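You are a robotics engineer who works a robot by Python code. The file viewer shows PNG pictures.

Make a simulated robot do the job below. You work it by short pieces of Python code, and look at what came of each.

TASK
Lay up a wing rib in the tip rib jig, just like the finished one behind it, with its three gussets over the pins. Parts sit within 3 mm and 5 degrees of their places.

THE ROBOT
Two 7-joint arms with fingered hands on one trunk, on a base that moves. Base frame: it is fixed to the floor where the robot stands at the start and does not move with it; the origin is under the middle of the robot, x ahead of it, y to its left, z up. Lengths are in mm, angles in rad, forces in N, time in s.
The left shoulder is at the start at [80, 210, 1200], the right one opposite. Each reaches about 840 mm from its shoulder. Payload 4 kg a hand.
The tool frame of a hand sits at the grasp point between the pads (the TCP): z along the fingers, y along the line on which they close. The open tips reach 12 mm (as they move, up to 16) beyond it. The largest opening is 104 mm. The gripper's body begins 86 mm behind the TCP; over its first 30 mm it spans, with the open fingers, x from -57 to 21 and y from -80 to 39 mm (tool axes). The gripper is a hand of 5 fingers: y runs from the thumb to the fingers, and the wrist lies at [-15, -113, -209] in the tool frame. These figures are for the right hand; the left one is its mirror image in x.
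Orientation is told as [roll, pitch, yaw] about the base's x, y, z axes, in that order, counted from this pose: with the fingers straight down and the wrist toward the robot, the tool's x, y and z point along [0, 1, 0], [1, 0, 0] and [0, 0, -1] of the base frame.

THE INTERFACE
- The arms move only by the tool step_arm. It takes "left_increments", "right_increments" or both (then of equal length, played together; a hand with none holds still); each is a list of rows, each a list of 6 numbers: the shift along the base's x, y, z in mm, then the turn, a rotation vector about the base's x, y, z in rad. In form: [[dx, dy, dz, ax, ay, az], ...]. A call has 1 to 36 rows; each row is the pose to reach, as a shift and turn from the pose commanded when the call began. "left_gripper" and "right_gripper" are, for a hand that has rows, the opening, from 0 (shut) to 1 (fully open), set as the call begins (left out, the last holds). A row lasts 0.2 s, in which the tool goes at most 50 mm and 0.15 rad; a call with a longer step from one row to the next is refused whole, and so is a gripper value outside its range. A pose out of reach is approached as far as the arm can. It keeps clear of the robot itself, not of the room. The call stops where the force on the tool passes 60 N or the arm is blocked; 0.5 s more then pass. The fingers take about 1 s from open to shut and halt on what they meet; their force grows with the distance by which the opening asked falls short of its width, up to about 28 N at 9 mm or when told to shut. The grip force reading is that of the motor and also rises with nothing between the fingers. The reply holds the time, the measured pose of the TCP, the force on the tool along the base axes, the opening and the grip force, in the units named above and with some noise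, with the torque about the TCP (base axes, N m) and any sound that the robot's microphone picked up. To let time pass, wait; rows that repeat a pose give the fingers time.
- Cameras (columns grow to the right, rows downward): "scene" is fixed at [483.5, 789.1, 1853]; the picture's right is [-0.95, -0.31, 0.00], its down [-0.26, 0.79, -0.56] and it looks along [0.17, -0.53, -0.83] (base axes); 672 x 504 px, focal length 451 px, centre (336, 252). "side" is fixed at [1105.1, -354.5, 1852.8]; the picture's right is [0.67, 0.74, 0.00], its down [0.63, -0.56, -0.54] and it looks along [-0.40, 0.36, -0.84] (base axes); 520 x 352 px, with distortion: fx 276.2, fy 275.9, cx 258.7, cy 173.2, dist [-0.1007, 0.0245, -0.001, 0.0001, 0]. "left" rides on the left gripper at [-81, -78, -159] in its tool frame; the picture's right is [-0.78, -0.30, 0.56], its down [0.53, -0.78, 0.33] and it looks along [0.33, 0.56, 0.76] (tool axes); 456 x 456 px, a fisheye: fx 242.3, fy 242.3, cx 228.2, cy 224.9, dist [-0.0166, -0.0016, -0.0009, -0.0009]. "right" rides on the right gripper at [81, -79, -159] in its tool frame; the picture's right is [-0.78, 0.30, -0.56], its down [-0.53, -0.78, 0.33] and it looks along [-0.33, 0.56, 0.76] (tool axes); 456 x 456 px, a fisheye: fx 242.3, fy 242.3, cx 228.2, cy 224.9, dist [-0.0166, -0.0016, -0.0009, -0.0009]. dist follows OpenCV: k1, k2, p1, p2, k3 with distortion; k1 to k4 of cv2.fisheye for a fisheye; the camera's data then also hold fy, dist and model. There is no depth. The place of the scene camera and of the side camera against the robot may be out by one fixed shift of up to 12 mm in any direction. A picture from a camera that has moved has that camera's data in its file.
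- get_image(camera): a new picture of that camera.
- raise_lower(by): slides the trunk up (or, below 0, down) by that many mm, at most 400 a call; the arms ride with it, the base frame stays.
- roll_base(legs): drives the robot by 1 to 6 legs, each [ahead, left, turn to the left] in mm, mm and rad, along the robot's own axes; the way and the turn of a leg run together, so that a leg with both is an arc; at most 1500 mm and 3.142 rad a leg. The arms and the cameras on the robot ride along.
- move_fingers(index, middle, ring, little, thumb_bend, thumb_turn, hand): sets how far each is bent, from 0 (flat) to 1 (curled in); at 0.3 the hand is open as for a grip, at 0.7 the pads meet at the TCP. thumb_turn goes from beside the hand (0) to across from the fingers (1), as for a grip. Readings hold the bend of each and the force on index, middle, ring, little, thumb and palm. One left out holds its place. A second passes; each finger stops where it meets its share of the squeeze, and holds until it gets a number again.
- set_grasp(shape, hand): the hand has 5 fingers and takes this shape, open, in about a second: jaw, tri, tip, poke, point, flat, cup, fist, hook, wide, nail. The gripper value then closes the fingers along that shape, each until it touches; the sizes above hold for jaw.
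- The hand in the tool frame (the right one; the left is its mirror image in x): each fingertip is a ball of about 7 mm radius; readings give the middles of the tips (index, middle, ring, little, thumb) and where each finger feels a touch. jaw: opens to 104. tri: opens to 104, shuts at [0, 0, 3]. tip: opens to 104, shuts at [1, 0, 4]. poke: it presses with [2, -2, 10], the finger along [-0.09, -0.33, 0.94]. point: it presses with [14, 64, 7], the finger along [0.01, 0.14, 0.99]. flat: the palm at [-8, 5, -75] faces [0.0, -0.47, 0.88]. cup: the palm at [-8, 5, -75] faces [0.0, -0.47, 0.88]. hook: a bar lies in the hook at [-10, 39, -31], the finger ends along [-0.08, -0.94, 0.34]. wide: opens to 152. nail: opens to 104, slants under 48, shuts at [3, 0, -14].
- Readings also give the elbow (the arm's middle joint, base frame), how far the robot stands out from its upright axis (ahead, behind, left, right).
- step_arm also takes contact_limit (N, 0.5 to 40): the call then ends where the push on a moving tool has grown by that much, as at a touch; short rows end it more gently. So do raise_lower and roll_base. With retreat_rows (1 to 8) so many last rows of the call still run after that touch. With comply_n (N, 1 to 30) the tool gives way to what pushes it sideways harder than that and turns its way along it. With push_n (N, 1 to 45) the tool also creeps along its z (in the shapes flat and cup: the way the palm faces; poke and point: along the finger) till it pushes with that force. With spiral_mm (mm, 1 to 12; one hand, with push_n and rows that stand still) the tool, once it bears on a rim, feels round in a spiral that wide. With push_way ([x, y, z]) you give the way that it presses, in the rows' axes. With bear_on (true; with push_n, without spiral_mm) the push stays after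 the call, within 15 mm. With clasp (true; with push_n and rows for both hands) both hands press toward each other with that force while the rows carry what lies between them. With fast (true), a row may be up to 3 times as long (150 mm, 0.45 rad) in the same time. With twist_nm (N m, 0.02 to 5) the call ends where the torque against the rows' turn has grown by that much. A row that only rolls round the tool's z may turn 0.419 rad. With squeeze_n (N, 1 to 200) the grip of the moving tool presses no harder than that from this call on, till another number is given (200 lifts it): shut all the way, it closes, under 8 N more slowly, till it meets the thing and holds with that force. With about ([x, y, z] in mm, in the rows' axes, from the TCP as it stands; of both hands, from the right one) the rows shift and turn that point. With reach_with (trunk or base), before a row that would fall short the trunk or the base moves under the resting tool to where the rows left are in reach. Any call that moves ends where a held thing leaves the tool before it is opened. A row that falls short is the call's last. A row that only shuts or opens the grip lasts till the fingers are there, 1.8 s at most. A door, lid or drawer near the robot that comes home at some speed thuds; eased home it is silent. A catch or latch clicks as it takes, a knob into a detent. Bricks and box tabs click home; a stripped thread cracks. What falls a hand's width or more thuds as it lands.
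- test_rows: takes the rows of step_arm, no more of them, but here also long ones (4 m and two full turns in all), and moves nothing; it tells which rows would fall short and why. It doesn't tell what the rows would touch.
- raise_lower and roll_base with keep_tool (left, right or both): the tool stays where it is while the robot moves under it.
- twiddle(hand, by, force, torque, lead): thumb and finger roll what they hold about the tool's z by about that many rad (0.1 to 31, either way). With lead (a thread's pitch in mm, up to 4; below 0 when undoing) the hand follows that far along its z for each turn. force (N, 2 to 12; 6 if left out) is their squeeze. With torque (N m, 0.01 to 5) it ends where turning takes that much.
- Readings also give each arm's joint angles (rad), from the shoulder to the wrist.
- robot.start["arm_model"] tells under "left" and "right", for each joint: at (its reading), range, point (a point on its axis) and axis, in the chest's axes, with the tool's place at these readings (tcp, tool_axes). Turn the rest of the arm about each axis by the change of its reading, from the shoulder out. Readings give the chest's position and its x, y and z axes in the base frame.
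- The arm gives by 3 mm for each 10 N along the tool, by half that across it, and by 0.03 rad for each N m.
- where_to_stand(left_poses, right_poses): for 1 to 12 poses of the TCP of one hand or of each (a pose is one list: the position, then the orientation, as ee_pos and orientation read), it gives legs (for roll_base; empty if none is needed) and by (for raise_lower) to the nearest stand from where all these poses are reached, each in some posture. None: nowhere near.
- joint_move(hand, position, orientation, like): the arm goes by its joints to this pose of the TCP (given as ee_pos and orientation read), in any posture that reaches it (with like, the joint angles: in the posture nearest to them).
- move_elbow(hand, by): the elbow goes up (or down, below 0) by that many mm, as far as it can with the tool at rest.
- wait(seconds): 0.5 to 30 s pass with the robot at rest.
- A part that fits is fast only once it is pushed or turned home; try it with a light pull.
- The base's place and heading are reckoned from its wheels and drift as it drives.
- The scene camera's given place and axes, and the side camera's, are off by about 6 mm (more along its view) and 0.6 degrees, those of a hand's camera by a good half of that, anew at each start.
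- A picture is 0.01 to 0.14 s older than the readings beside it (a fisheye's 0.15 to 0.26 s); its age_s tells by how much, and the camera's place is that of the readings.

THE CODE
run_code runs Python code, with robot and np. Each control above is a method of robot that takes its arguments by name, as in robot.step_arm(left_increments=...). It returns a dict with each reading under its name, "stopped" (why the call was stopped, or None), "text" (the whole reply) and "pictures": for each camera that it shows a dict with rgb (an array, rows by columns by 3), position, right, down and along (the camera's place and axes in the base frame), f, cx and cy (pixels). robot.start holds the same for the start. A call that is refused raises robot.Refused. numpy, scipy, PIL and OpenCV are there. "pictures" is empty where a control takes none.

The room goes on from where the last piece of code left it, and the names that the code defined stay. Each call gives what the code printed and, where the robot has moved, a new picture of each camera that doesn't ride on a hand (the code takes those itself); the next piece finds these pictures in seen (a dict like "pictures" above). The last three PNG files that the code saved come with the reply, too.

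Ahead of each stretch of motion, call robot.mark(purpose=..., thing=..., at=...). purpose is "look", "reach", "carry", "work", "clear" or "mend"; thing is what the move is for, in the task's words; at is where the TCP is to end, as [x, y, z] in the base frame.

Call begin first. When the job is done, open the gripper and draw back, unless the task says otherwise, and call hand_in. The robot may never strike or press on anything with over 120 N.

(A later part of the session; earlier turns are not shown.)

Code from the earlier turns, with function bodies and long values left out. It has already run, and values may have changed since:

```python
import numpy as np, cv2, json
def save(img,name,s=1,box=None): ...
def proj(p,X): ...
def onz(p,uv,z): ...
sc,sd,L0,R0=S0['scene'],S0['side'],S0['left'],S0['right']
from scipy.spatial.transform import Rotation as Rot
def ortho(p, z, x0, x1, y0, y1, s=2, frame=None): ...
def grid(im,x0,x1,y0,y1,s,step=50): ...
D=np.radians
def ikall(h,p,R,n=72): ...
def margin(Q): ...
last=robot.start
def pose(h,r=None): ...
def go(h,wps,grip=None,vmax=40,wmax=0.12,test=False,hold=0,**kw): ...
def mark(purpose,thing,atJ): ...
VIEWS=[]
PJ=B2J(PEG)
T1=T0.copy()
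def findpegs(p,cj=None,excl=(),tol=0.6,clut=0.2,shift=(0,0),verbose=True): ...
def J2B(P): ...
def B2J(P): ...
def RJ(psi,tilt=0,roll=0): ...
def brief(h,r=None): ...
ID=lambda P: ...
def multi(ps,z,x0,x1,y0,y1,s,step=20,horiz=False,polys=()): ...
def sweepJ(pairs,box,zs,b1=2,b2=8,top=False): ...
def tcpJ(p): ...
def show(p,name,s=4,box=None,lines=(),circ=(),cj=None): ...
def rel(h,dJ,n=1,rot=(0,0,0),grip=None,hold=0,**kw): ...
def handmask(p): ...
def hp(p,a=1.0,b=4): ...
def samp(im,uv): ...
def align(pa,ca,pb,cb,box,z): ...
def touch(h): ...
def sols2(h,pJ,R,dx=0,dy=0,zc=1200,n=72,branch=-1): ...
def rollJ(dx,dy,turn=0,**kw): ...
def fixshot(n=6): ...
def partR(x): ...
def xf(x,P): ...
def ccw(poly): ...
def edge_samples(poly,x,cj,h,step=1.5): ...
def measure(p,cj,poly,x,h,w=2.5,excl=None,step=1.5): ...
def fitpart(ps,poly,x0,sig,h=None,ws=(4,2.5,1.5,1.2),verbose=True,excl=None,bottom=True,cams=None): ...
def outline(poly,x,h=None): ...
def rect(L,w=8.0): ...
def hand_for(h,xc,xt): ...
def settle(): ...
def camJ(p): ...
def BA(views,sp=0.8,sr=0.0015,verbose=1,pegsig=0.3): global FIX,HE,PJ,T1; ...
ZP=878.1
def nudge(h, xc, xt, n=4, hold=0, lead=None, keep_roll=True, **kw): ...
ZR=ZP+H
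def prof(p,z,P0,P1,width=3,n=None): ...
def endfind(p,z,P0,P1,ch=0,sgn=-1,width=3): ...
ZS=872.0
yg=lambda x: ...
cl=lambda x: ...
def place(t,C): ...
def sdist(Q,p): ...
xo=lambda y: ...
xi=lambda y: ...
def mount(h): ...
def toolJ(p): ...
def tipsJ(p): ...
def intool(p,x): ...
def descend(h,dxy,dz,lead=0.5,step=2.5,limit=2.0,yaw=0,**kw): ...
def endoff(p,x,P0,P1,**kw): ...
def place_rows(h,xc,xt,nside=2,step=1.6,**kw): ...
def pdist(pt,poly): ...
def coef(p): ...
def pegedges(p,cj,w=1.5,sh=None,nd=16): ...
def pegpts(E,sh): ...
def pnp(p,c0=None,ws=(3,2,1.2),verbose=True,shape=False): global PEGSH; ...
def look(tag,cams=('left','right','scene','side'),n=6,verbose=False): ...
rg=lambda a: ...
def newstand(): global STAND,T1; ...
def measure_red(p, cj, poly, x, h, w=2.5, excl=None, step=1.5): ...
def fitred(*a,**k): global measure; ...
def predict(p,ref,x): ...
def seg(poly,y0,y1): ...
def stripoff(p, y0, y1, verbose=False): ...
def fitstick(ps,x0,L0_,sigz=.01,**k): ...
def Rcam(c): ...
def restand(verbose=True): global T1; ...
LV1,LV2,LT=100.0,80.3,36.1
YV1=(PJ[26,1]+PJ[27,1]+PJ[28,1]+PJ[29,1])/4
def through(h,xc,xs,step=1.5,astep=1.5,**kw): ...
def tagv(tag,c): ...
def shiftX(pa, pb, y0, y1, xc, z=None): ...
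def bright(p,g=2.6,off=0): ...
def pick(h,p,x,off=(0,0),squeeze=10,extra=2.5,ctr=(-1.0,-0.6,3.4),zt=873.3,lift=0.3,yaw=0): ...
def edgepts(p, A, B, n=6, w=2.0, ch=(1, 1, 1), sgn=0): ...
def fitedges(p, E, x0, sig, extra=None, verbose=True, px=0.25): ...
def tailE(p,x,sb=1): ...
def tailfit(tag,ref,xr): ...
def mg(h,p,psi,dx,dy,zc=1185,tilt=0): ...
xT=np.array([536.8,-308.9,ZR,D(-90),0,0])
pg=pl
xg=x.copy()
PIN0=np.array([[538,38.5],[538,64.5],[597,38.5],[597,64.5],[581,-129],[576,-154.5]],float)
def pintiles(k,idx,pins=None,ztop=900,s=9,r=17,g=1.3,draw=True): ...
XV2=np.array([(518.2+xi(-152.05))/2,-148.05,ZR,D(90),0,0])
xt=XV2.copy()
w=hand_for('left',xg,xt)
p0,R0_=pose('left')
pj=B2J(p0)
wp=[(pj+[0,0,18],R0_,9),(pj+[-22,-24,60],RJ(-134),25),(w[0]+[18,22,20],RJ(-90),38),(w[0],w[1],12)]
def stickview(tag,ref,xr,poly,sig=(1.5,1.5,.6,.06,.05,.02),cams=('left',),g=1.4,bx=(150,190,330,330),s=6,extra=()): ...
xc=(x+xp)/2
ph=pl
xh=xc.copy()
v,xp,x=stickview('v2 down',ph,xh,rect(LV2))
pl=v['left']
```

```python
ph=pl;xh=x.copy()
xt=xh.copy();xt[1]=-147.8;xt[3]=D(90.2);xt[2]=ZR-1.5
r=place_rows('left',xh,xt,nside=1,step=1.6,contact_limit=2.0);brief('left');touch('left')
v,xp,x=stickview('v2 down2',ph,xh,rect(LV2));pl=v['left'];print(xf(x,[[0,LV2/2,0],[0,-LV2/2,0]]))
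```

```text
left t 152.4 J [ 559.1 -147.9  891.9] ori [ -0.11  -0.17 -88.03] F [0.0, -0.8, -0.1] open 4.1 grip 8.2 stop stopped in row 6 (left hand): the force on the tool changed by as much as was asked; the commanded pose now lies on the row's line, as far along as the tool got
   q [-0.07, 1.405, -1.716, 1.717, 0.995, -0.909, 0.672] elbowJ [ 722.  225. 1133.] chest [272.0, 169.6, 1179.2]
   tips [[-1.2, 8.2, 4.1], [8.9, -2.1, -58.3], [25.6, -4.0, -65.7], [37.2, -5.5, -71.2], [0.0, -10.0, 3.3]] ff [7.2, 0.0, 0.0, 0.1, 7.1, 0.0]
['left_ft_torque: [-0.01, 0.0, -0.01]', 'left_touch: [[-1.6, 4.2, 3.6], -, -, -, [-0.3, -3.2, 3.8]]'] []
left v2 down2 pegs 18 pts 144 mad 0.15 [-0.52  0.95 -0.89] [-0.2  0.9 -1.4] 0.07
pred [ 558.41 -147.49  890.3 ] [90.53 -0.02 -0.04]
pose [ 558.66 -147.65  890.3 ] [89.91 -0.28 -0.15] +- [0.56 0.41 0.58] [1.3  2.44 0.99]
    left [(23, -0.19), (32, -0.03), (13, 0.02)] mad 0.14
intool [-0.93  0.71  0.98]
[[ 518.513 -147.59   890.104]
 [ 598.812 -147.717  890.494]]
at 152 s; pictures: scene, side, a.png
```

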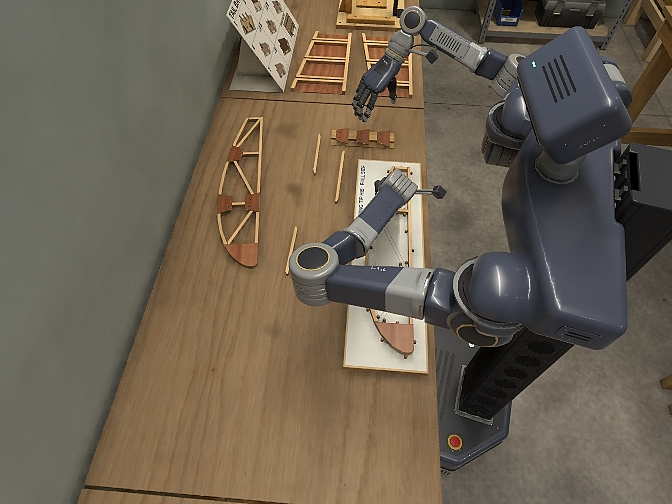

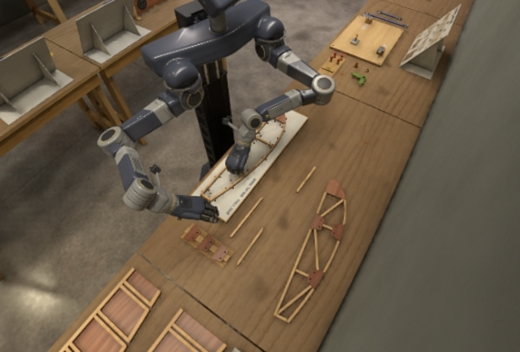

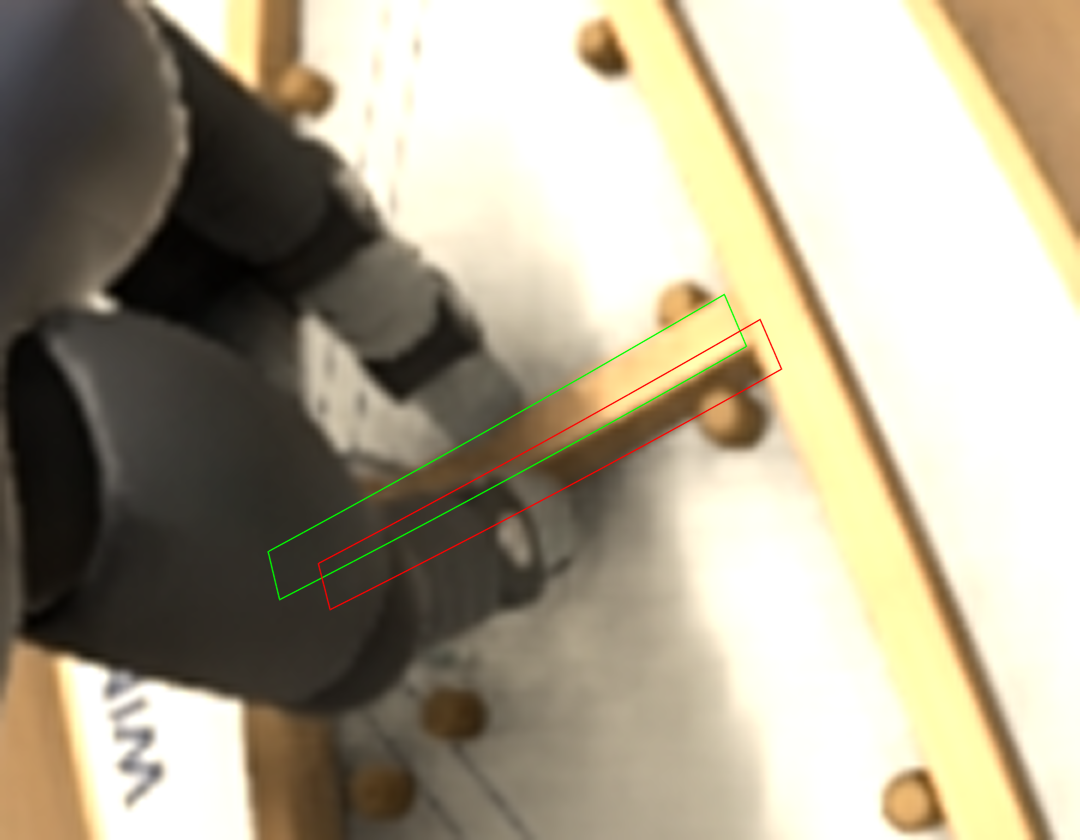

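```python
print([(i,q[:2].round(1).tolist()) for i,q in enumerate(PJ) if q[1]>-60])
def diagpoly(A,B,nA,nB,gap=0.7):
    # A,B corners (A at lower Y); nA,nB: two inward normals of the walls at each corner. returns poly in part frame, pose
    A,B=np.array(A,float),np.array(B,float);u=(B-A)/np.linalg.norm(B-A);w=np.array([u[1],-u[0]]);C=(A+B)/2
    P=[C+4*w-400*u,C+4*w+400*u,C-4*w+400*u,C-4*w-400*u]
    for Q,ns in ((A,nA),(B,nB)):
        for n in ns:
            n=np.array(n,float)/np.linalg.norm(n);o=[]
            for a,b in zip(P,P[1:]+P[:1]):
                da,db=(a-Q)@n-gap,(b-Q)@n-gap
                if da>=0:o.append(a)
                if da*db<0:o.append(a+(b-a)*da/(da-db))
            P=o
    P=np.array(P);return np.c_[(P-C)@w,(P-C)@u],np.array([*C,ZR,np.arctan2(-u[0],u[1]),0,0])
def ntop(y): s=(xi(y+2)-xi(y-2))/4;return (-1,s)
DP={};DT={}
DP[1],DT[1]=diagpoly((518.2,YV1+4),(xi(191),191),[(1,0),(0,1)],[(0,-1),ntop(188)])
DP[2],DT[2]=diagpoly((xi(-144.05),-144.05),(518.2,YV1-4),[ntop(-140),(0,1)],[(1,0),(0,-1)])
DP[3],DT[3]=diagpoly((518.2,-304.8),(xi(-152.05),-152.05),[(1,0),(0,1)],[(0,-1),ntop(-159)])
for k in (1,2,3):
    x=DT[k];print(k,x[:2].round(2),np.degrees(x[3]).round(2),DP[k].round(1).tolist())
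    q=(PJ-x[:3])@partR(x);m=(np.abs(q[:,0])<12)&(np.abs(q[:,1])<DP[k][:,1].max());print('   pegs',[(int(i),q[i,:2].round(2).tolist()) for i in np.where(m)[0]])
DB={1:np.array([820.5,-6,ZS,D(-1.5),0,0]),2:np.array([713,-281,ZS,D(-1.4),0,0]),3:np.array([790.5,-367,ZS,0,0,0.])}
for k in (1,2,3):
    for sg in (1,-1):
        e=xf(DB[k],[[0,sg*DP[k][:,1].max(),0]])[0];c=[]
        for i,p in enumerate(VIEWS):
            if 'J' not in p: continue
            cj=camJ(p);uv=proj(cj,e)[0]
            if np.hypot(uv[0]-228,uv[1]-225)<255 and 5<uv.min() and uv.max()<450: c.append((int(np.linalg.norm(e-cj['position'])),i,p['cam'][0],uv.astype(int).tolist()))
        print(k,sg,sorted(c)[:14])
```

```text
[(21, [630.5, -23.4]), (22, [613.9, -22.9]), (23, [506.0, -23.3]), (24, [522.5, 16.1]), (25, [537.9, 22.7]), (26, [610.5, 43.3]), (27, [610.4, 59.8]), (28, [530.8, 43.1]), (29, [530.6, 60.0]), (30, [537.9, 74.8]), (31, [523.3, 82.9]), (32, [610.1, 105.7]), (33, [615.4, 157.4]), (34, [590.8, 174.4]), (35, [576.0, 182.0]), (36, [522.6, 156.2]), (37, [505.9, 156.3]), (38, [545.2, 186.8]), (39, [579.6, 231.2]), (40, [505.9, 231.2]), (41, [526.1, 267.4])]
1 [553.8  123.27] -27.73 [[4.0, -73.6], [4.0, 72.5], [-0.1, 75.7], [-4.0, 73.6], [-4.0, -67.4], [0.3, -75.6]]
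   pegs [(29, [8.94, -66.82]), (30, [8.48, -50.33]), (31, [-8.18, -49.96]), (34, [8.97, 62.45]), (35, [-7.69, 62.29])]
2 [559.8  -48.25] 23.47 [[4.0, -97.4], [4.0, 101.9], [0.4, 103.5], [-4.0, 93.5], [-4.0, -101.9], [-0.2, -103.6]]
   pegs [(15, [-11.67, -94.81]), (18, [8.21, -73.72]), (19, [-8.47, -74.21]), (24, [-8.53, 73.89]), (25, [8.12, 73.78]), (28, [9.77, 95.38])]
3 [ 558.97 -228.42] -28.09 [[4.0, -83.6], [4.0, 69.9], [-0.4, 85.5], [-4.0, 83.6], [-4.0, -77.6], [0.3, -85.6]]
   pegs [(6, [8.24, -59.94]), (7, [-8.48, -59.92]), (10, [8.35, 37.81]), (11, [-8.31, 37.8]), (14, [-9.32, 76.74])]
1 1 [(198, 79, 'l', [224, 343]), (227, 66, 'l', [290, 107]), (227, 67, 'l', [290, 107]), (227, 69, 'l', [290, 107]), (228, 65, 'l', [289, 108]), (228, 77, 'l', [241, 339]), (236, 63, 'l', [295, 115]), (236, 64, 'l', [295, 115]), (260, 40, 'l', [387, 83]), (262, 39, 'l', [384, 89]), (266, 49, 'l', [315, 88]), (273, 36, 'l', [384, 99]), (273, 38, 'l', [384, 99]), (273, 48, 'l', [317, 97])]
1 -1 [(304, 79, 'l', [127, 289]), (326, 77, 'l', [146, 293]), (349, 28, 'l', [187, 149]), (350, 30, 'l', [187, 149]), (351, 66, 'l', [215, 83]), (351, 67, 'l', [215, 83]), (351, 69, 'l', [215, 83]), (352, 26, 'l', [194, 151]), (352, 65, 'l', [215, 83]), (358, 24, 'l', [190, 159]), (358, 63, 'l', [221, 88]), (358, 64, 'l', [221, 88]), (385, 40, 'l', [342, 25]), (386, 39, 'l', [340, 29])]
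2 1 [(264, 28, 'l', [277, 132]), (265, 30, 'l', [277, 132]), (268, 26, 'l', [284, 136]), (276, 24, 'l', [277, 142]), (321, 82, 'l', [134, 299]), (325, 81, 'l', [139, 299]), (331, 16, 'l', [260, 86]), (331, 34, 'l', [157, 232]), (334, 80, 'l', [149, 300]), (338, 14, 'l', [262, 91]), (339, 32, 'l', [162, 232]), (339, 74, 'l', [162, 425]), (345, 73, 'l', [173, 424]), (346, 12, 'l', [269, 97])]
2 -1 [(312, 34, 'l', [264, 115]), (320, 32, 'l', [267, 118]), (353, 28, 'l', [390, 40]), (354, 30, 'l', [389, 40]), (357, 26, 'l', [395, 45]), (360, 37, 'r', [214, 245]), (360, 47, 'r', [214, 245]), (360, 51, 'r', [214, 245]), (360, 53, 'r', [214, 245]), (360, 55, 'r', [214, 245]), (360, 57, 'r', [214, 245]), (360, 59, 'r', [214, 245]), (360, 61, 'r', [214, 245]), (360, 68, 'r', [214, 245])]
3 1 [(349, 28, 'l', [300, 61]), (350, 30, 'l', [300, 60]), (353, 26, 'l', [306, 65]), (360, 24, 'l', [297, 71]), (367, 34, 'l', [185, 150]), (375, 32, 'l', [189, 152]), (409, 74, 'l', [125, 361]), (414, 73, 'l', [134, 363]), (415, 16, 'l', [292, 33]), (418, 70, 'l', [134, 353]), (418, 72, 'l', [134, 353]), (420, 75, 'l', [143, 357]), (421, 14, 'l', [292, 38]), (422, 82, 'l', [104, 255])]
3 -1 [(396, 34, 'l', [261, 71]), (402, 32, 'l', [263, 75]), (411, 55, 'r', [265, 272]), (411, 57, 'r', [265, 272]), (411, 59, 'r', [265, 272]), (411, 68, 'r', [265, 272]), (411, 71, 'r', [265, 271]), (411, 78, 'r', [265, 272]), (412, 25, 'r', [266, 271]), (412, 27, 'r', [266, 272]), (412, 29, 'r', [266, 272]), (412, 31, 'r', [266, 271]), (412, 33, 'r', [266, 272]), (412, 35, 'r', [266, 272])]
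at 152 s; pictures: none, as the robot has not moved
```

```python
def endtile(p,x,y,poly=None,s=9,r=16,g=1.3):
    # top-down tile about the point (0,y) of part pose x; part +y is up, part +x to the right
    c=camJ(p);a=np.arange(-r,r,1/s)+.5/s;U,V=np.meshgrid(a,-a)
    P=xf(x,np.c_[U.ravel(),V.ravel()+y,np.zeros(U.size)]);uv=proj(c,P).astype(np.float32)
    im=cv2.remap(np.clip(p['f32']*g,0,255).astype(np.float32),uv[:,0].reshape(U.shape),uv[:,1].reshape(U.shape),cv2.INTER_CUBIC).clip(0,255).astype(np.uint8).copy()
    if poly is not None:
        q=np.c_[(poly[:,0]+r)*s-.5,(r-(poly[:,1]-y))*s-.5];cv2.polylines(im,[(q*16).astype(np.int32)],True,(0,255,0),1,cv2.LINE_AA,4)
    return im
sel={(1,1):[79,77,66,49,28],(1,-1):[79,77,28,66,40],(2,1):[28,26,34,16,37],(2,-1):[34,32,28,37,78],(3,1):[28,26,34,32,16],(3,-1):[34,32,78,28,74]}
for k in (1,2,3):
    rows=[]
    for sg in (1,-1):
        y=sg*(DP[k][:,1].max()-5)
        rows.append(np.hstack([endtile(VIEWS[i],DB[k],y,None) for i in sel[k,sg]]))
        rows.append(np.hstack([endtile(VIEWS[i],DB[k],y,DP[k]) for i in sel[k,sg]]))
    save(np.vstack(rows),'abc'[k-1]+'.png')
```

```text
at 152 s; pictures: a.png, b.png, c.png
```

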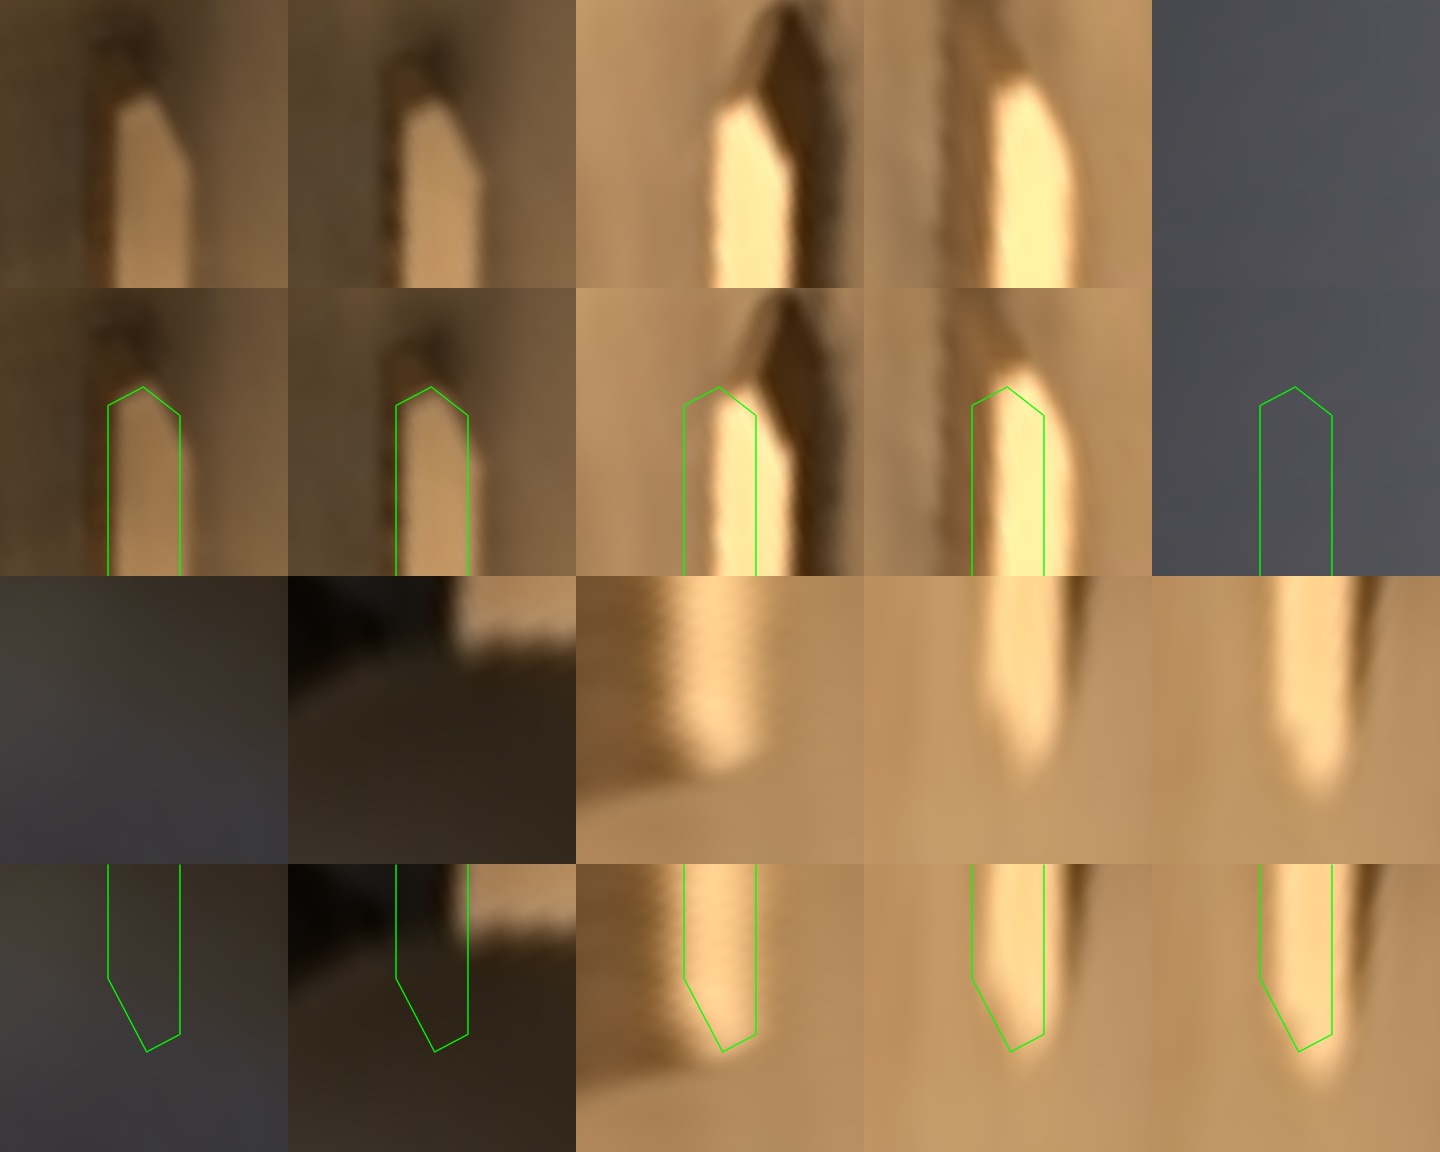

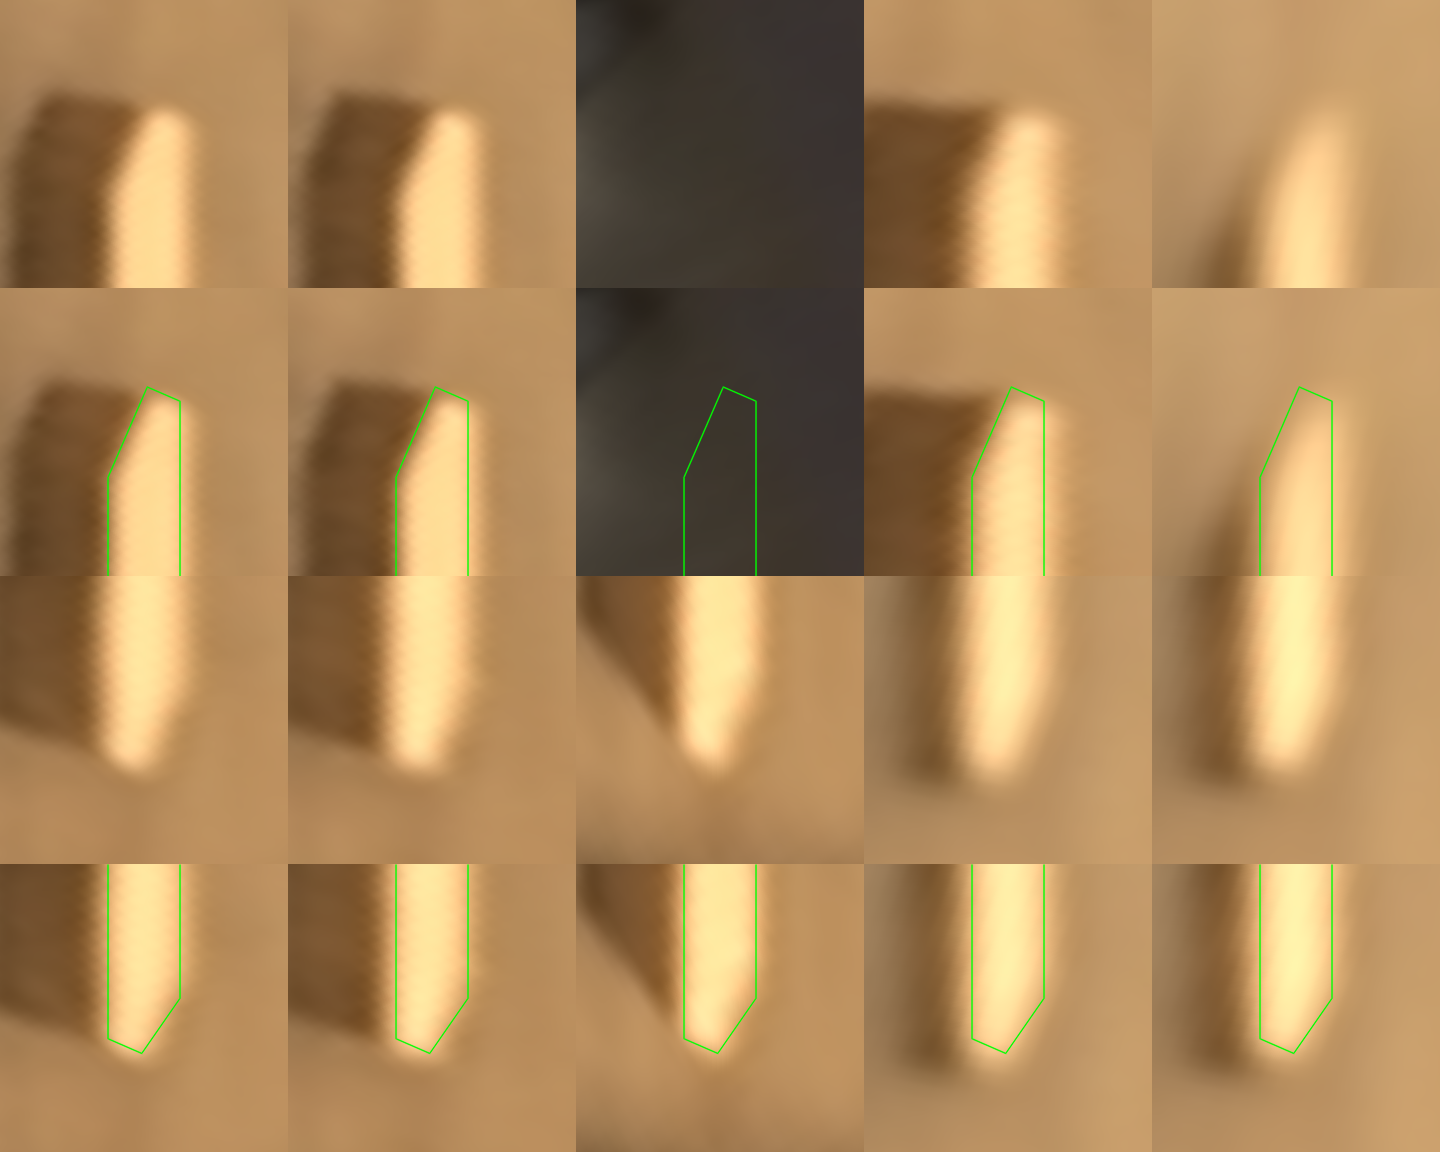

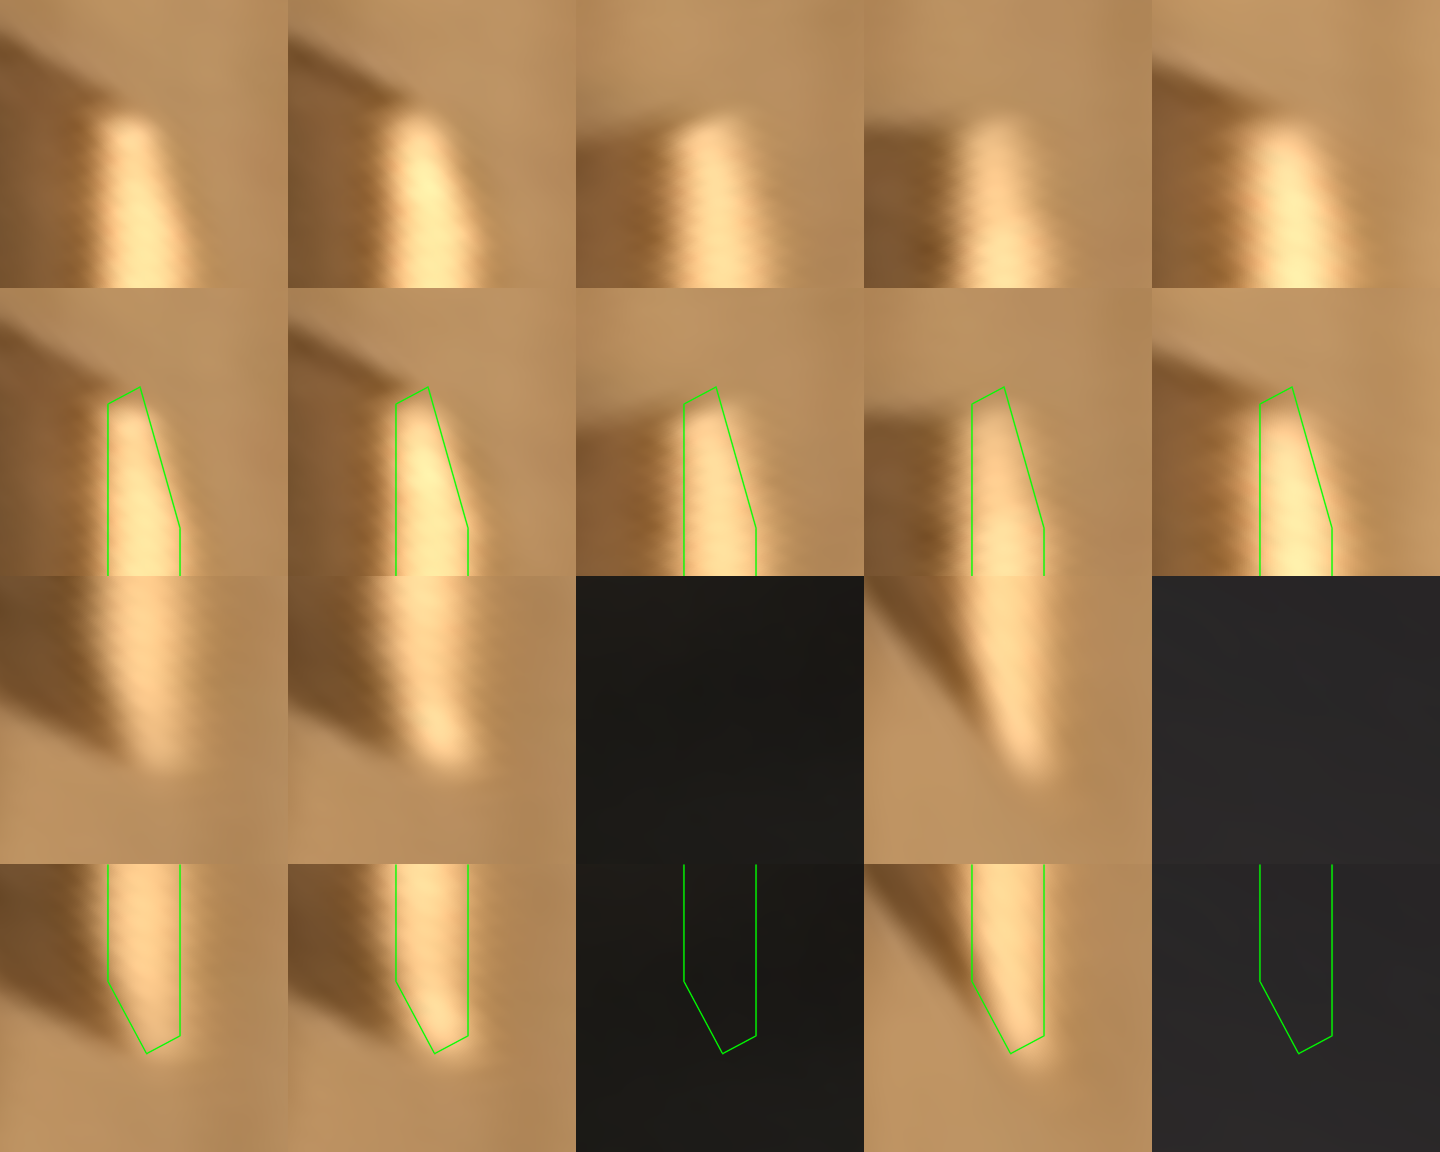

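```python
def sols3(h,pJ,R,X0,Y0,hd,zc,n=24,branch=-1):
    c=J2B(np.array([X0,Y0,zc]));c[2]=zc;Rc=Rot.from_euler('z',D(hd)+T1[3]).as_matrix()
    Q,E,d=ikall(h,Rc.T@(J2B(np.array(pJ,float))-c),Rc.T@R,n)
    if len(Q)==0: return None
    m=margin(Q);E=B2J(E@Rc.T+c);ok=(Q[:,1]>0)&(Q[:,5]*branch>0)&(E[:,2]>980)
    if not ok.any(): return None
    i=np.argmax(np.where(ok,m,-9));return Q[i],E[i],m[i]
PD=[((820,-6,873),-1.5),((554,123,891),-28),((713,-281,873),-1.4),((560,-48,891),23.5),((790,-385,873),0),((550,-246,891),-28)]
PG=[((604,-452,878),-90),((543,51.5,895),-90),((668,-452,878),-90),((592,51.5,895),90),((733,-452,878),-90),((573,-141,895),79)]
import time,itertools
t0=time.time();res=[]
for X0,Y0,hd,zc in itertools.product((100,160,220),(-380,-290,-200,-100),(-14,0,14),(1185,1260)):
    m=[(lambda s:-1 if s is None else s[2])(sols3('left',p,RJ(q),X0,Y0,hd,zc)) for p,q in PD+PG];res.append((min(m),X0,Y0,hd,zc,np.round(m,2)))
    if time.time()-t0>100: print('cut');break
for r_ in sorted(res,key=lambda a:-a[0])[:14]: print(r_)
print('diag only');
for r_ in sorted(res,key=lambda a:-a[5][:6].min())[:6]: print(r_)
print('gus only');
for r_ in sorted(res,key=lambda a:-a[5][6:].min())[:6]: print(r_)
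print(time.time()-t0)
```

```text
(np.float64(0.48254643372213524), 160, -380, 0, 1260, array([0.78, 0.48, 0.88, 0.53, 0.92, 0.5 , 0.97, 0.53, 0.97, 0.97, 0.53, 0.63]))
(np.float64(0.444586001478422), 220, -380, 14, 1260, array([0.86, 0.47, 0.88, 0.5 , 0.93, 0.48, 1.04, 0.6 , 0.98, 0.89, 0.56, 0.44]))
(np.float64(0.362779190242851), 160, -380, 0, 1185, array([0.92, 0.46, 0.84, 0.4 , 0.92, 0.36, 0.92, 0.47, 0.88, 0.86, 0.7 , 0.66]))
(np.float64(0.3437376931761702), 100, -380, -14, 1260, array([0.63, 0.47, 1.  , 0.6 , 0.92, 0.53, 1.  , 0.34, 0.95, 0.96, 0.49, 0.8 ]))
(np.float64(0.34080879236399797), 220, -380, 14, 1185, array([0.99, 0.43, 0.79, 0.36, 0.84, 0.34, 0.94, 0.49, 0.9 , 0.82, 0.72, 0.41]))
(np.float64(0.33925683191659495), 160, -290, 0, 1185, array([0.98, 0.41, 0.77, 0.34, 0.78, 0.43, 0.97, 0.48, 0.86, 0.8 , 0.37, 0.51]))
(np.float64(0.32433555551841664), 100, -380, -14, 1185, array([0.78, 0.46, 0.94, 0.48, 1.  , 0.41, 0.95, 0.32, 0.91, 0.95, 0.66, 0.7 ]))
(np.float64(0.31241526666439823), 220, -380, 0, 1260, array([0.95, 0.41, 0.79, 0.38, 0.87, 0.31, 0.99, 0.34, 0.97, 0.75, 0.94, 0.46]))
(np.float64(0.29131538597774975), 100, -290, -14, 1185, array([0.94, 0.45, 0.96, 0.38, 0.8 , 0.44, 0.93, 0.29, 0.87, 0.86, 0.36, 0.77]))
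(np.float64(0.2810231942178798), 220, -290, 0, 1260, array([0.97, 0.34, 0.72, 0.28, 0.91, 0.4 , 1.07, 0.4 , 1.04, 0.68, 0.69, 0.41]))
(np.float64(0.26654267972323664), 220, -290, 14, 1185, array([0.95, 0.4 , 0.72, 0.32, 0.77, 0.43, 0.92, 0.6 , 0.86, 0.71, 0.38, 0.27]))
(np.float64(0.2636730564653651), 160, -290, -14, 1260, array([0.95, 0.39, 0.8 , 0.35, 0.98, 0.4 , 1.06, 0.26, 1.05, 0.74, 0.7 , 0.57]))
(np.float64(0.22673519550479948), 160, -200, -14, 1260, array([0.99, 0.34, 0.86, 0.37, 0.61, 0.55, 1.04, 0.3 , 0.74, 0.74, 0.23, 0.5 ]))
(np.float64(0.22052812473877825), 160, -200, -14, 1185, array([0.89, 0.34, 0.7 , 0.22, 0.76, 0.42, 0.94, 0.24, 0.88, 0.63, 0.46, 0.52]))
diag only
(np.float64(-0.005027505452649295), 160, -380, 14, 1185, array([ 0.58,  0.62,  0.84,  0.56,  0.7 ,  0.55,  0.9 ,  0.48,  0.75,  0.92, -0.01,  0.57]))
(np.float64(0.057337195596798174), 100, -290, -14, 1260, array([0.84, 0.49, 1.  , 0.52, 0.65, 0.57, 1.05, 0.34, 0.73, 0.87, 0.06, 0.77]))
(np.float64(0.48254643372213524), 160, -380, 0, 1260, array([0.78, 0.48, 0.88, 0.53, 0.92, 0.5 , 0.97, 0.53, 0.97, 0.97, 0.53, 0.63]))
(np.float64(0.3437376931761702), 100, -380, -14, 1260, array([0.63, 0.47, 1.  , 0.6 , 0.92, 0.53, 1.  , 0.34, 0.95, 0.96, 0.49, 0.8 ]))
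(-1, 100, -380, 0, 1185, array([ 0.48,  0.47,  0.96,  0.6 ,  0.69,  0.57,  0.89,  0.49,  0.73,  0.84, -1.  ,  0.8 ]))
(np.float64(0.444586001478422), 220, -380, 14, 1260, array([0.86, 0.47, 0.88, 0.5 , 0.93, 0.48, 1.04, 0.6 , 0.98, 0.89, 0.56, 0.44]))
gus only
(np.float64(0.48254643372213524), 160, -380, 0, 1260, array([0.78, 0.48, 0.88, 0.53, 0.92, 0.5 , 0.97, 0.53, 0.97, 0.97, 0.53, 0.63]))
(np.float64(0.362779190242851), 160, -380, 0, 1185, array([0.92, 0.46, 0.84, 0.4 , 0.92, 0.36, 0.92, 0.47, 0.88, 0.86, 0.7 , 0.66]))
(np.float64(0.444586001478422), 220, -380, 14, 1260, array([0.86, 0.47, 0.88, 0.5 , 0.93, 0.48, 1.04, 0.6 , 0.98, 0.89, 0.56, 0.44]))
(np.float64(0.34080879236399797), 220, -380, 14, 1185, array([0.99, 0.43, 0.79, 0.36, 0.84, 0.34, 0.94, 0.49, 0.9 , 0.82, 0.72, 0.41]))
(np.float64(0.2810231942178798), 220, -290, 0, 1260, array([0.97, 0.34, 0.72, 0.28, 0.91, 0.4 , 1.07, 0.4 , 1.04, 0.68, 0.69, 0.41]))
(np.float64(0.33925683191659495), 160, -290, 0, 1185, array([0.98, 0.41, 0.77, 0.34, 0.78, 0.43, 0.97, 0.48, 0.86, 0.8 , 0.37, 0.51]))
1.3977851867675781
at 152 s; pictures: none, as the robot has not moved
```

```python
print(robot.start['stands out'], last['stands out'],B2J(np.zeros(3)))
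v=look('floor',cams=('scene','side'),n=6)
def floorim(p,z,x0=-250,x1=750,y0=-1100,y1=500,s=0.8): return grid(ortho(camJ(p),z,x0,x1,y0,y1,s),x0,x1,y0,y1,s,100)
save(np.vstack([floorim(v['scene'],150),floorim(VIEWS[75],0)]),'a.png')
save(VIEWS[72]['rgb'],'b.png',2)
save(np.hstack([sc['rgb'],cv2.resize(sd['rgb'],(744,504))]),'c.png',1.3)
```

```text
[591.0, 270.0, 568.0, 299.0] [500.0, 270.0, 277.0, 596.0] [4.564 9.837 0.001]
at 152 s; pictures: a.png, b.png, c.png
```

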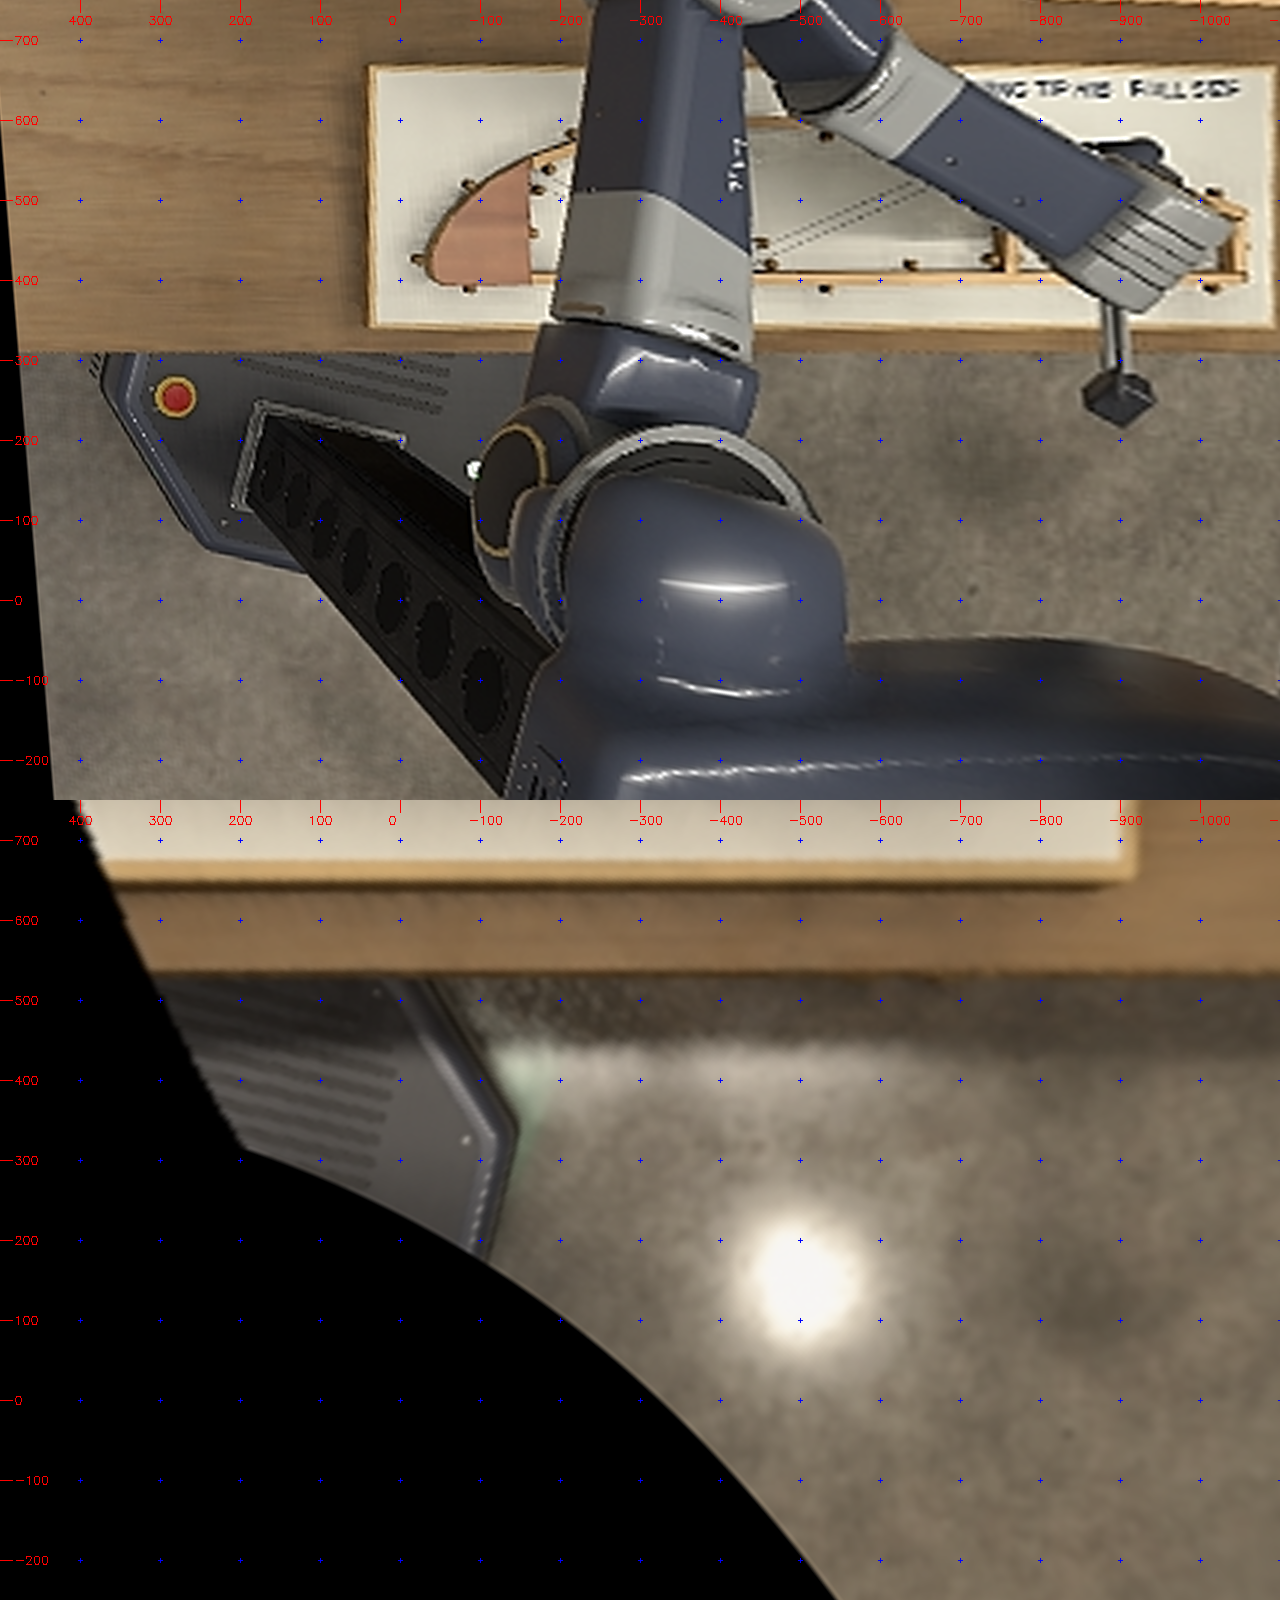

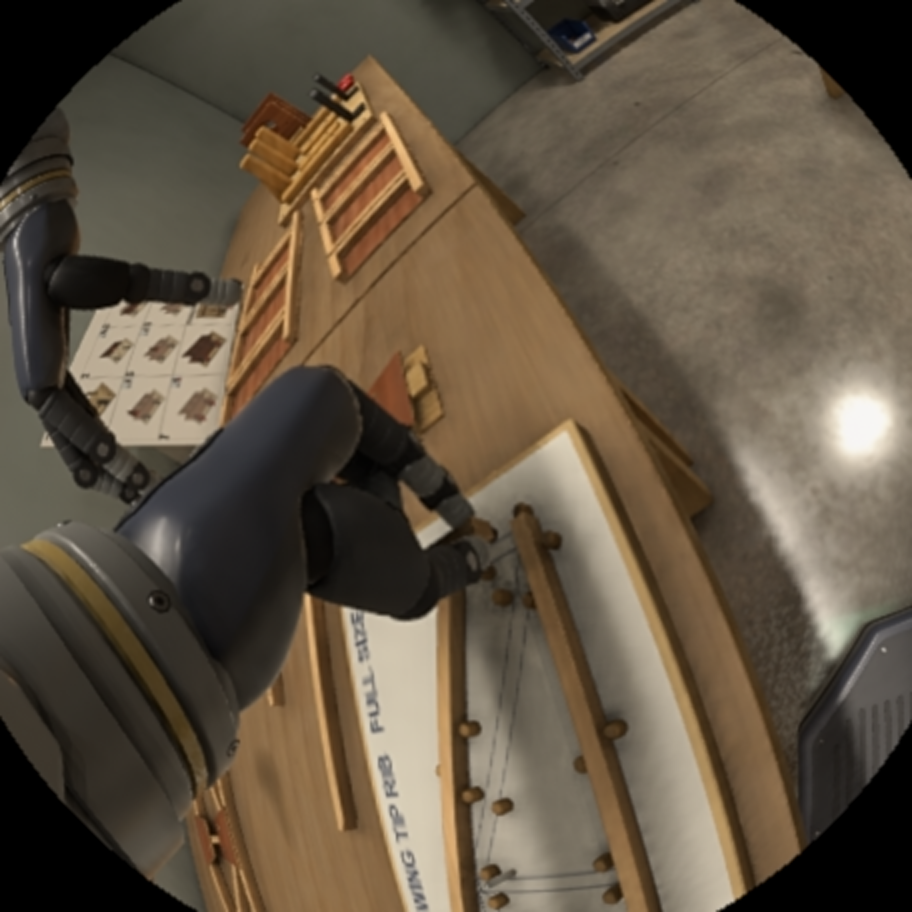

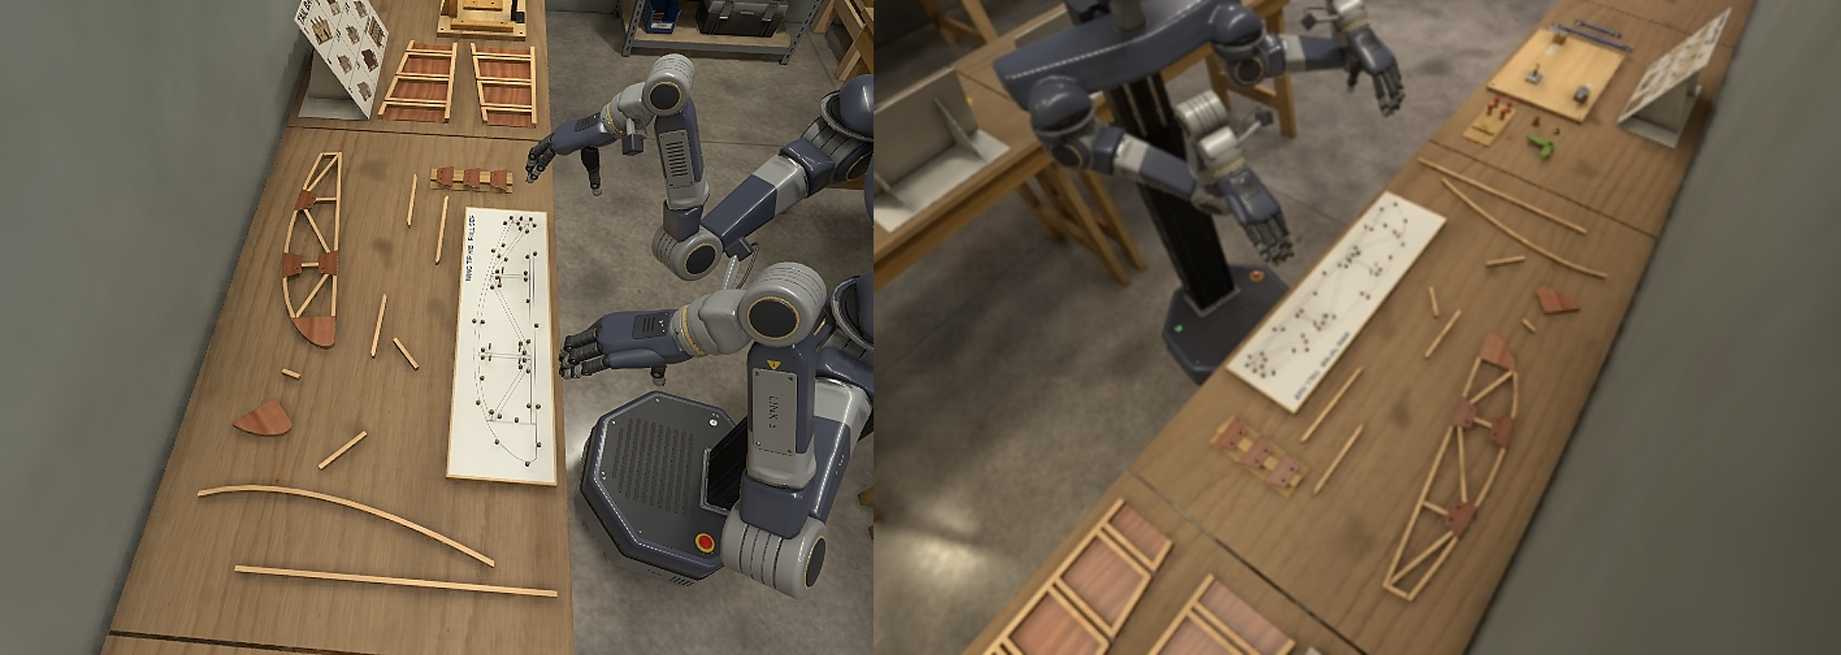

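```python
c=camJ(VIEWS[72]);print('leg foot',onz(c,np.array([[711,497],[700,518],[693,463]])/2,0).round(0))
c=camJ(sc)
for z in (150,200,250): print(z,onz(c,np.array([[655,391],[597,415],[582,478],[620,548],[700,577],[728,405]])/1.3,z)[:,:2].round(0).tolist())
c=camJ(v['side']);print(c['position'])
# things behind the robot
c=camJ(sd);print('bench behind', onz(c,np.array([[1143-874,268],[1120-874,283],[1290-874,135]])/1.3*(520/744),0).round(0))
c=camJ(VIEWS[72]);print('far leg',onz(c,np.array([[835,98],[577,80]])/2,0).round(0))
```

```text
leg foot [[ 521. -565.    0.]
 [ 566. -537.    0.]
 [ 521. -659.    0.]]
150 [[6.0, -303.0], [202.0, -201.0], [262.0, 11.0], [168.0, 204.0], [-42.0, 264.0], [-222.0, -271.0]]
200 [[25.0, -275.0], [215.0, -176.0], [273.0, 29.0], [182.0, 218.0], [-22.0, 275.0], [-196.0, -244.0]]
250 [[45.0, -247.0], [229.0, -151.0], [285.0, 48.0], [197.0, 231.0], [-1.0, 286.0], [-170.0, -217.0]]
[ 993.037 -606.707 1850.887]
bench behind [[-655.   56.    0.]
 [-681.  -66.    0.]
 [-674. 1193.    0.]]
far leg [[ -657. -1328.     0.]
 [ -141. -2524.     0.]]
at 152 s; pictures: none, as the robot has not moved
```

```python
mark('clear','rear post',[790,20,985])
r=rel('left',[0,0,0],1,grip=0.17)
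p0,R0_=pose('left');pj=B2J(p0)
wp=[(pj+[0,0,20],R0_,9),(pj+[8,8,55],RJ(-86),22),(np.array([770,20,985]),RJ(-25),42)]
r=go('left',wp,hold=1);brief('left')
v=look('over d1',n=12,verbose=True);pl=v['left'];pr=v['right']
save(pl['rgb'],'a.png',2)
x=fitpart([pr,v['scene']][:1],rect(LV2),XV2,[2,2,2,.03,.03,1e-4])
save(multi([pr,v['scene']],ZR,490,660,-340,300,2.4,step=50,polys=[xf(XV2,np.c_[rect(LV2),np.zeros(4)]),xf(xT,np.c_[rect(LT),np.zeros(4)])]),'b.png')
```

```text
left t 157.3 J [772.1  21.2 985.4] ori [ -0.23   0.29 -25.12] F [0.5, -0.5, -0.8] open 16.2 grip 0.0 stop None
   q [0.466, 1.588, -1.536, 1.895, 0.988, -1.389, 1.283] elbowJ [ 723.  383. 1188.] chest [272.9, 170.8, 1184.0]
   tips [[-0.6, 16.0, 4.3], [9.6, -4.6, -47.5], [24.9, -7.0, -55.0], [36.0, -8.3, -61.9], [0.6, -17.2, 3.0]] ff [0.0, 0.0, 0.0, 0.0, 0.1, 0.0]
left over d1 pegs 6 pts 58 mad 0.18 [ 1.64  2.83 -1.25] [2.4 3.9 4.9] 0.06
right over d1 pegs 19 pts 200 mad 0.16 [-0.13  0.9   0.51] [1.  1.1 0. ] -0.29
pose [ 557.86 -148.47  889.56] [90.21 -0.18 -0.  ] +- [0.97 1.35 1.4 ] [1.23 1.27 0.01]
    right [(34, 0.15), (35, 0.3), (17, -0.38)] mad 0.29
at 157 s; pictures: scene, side, a.png, b.png
```

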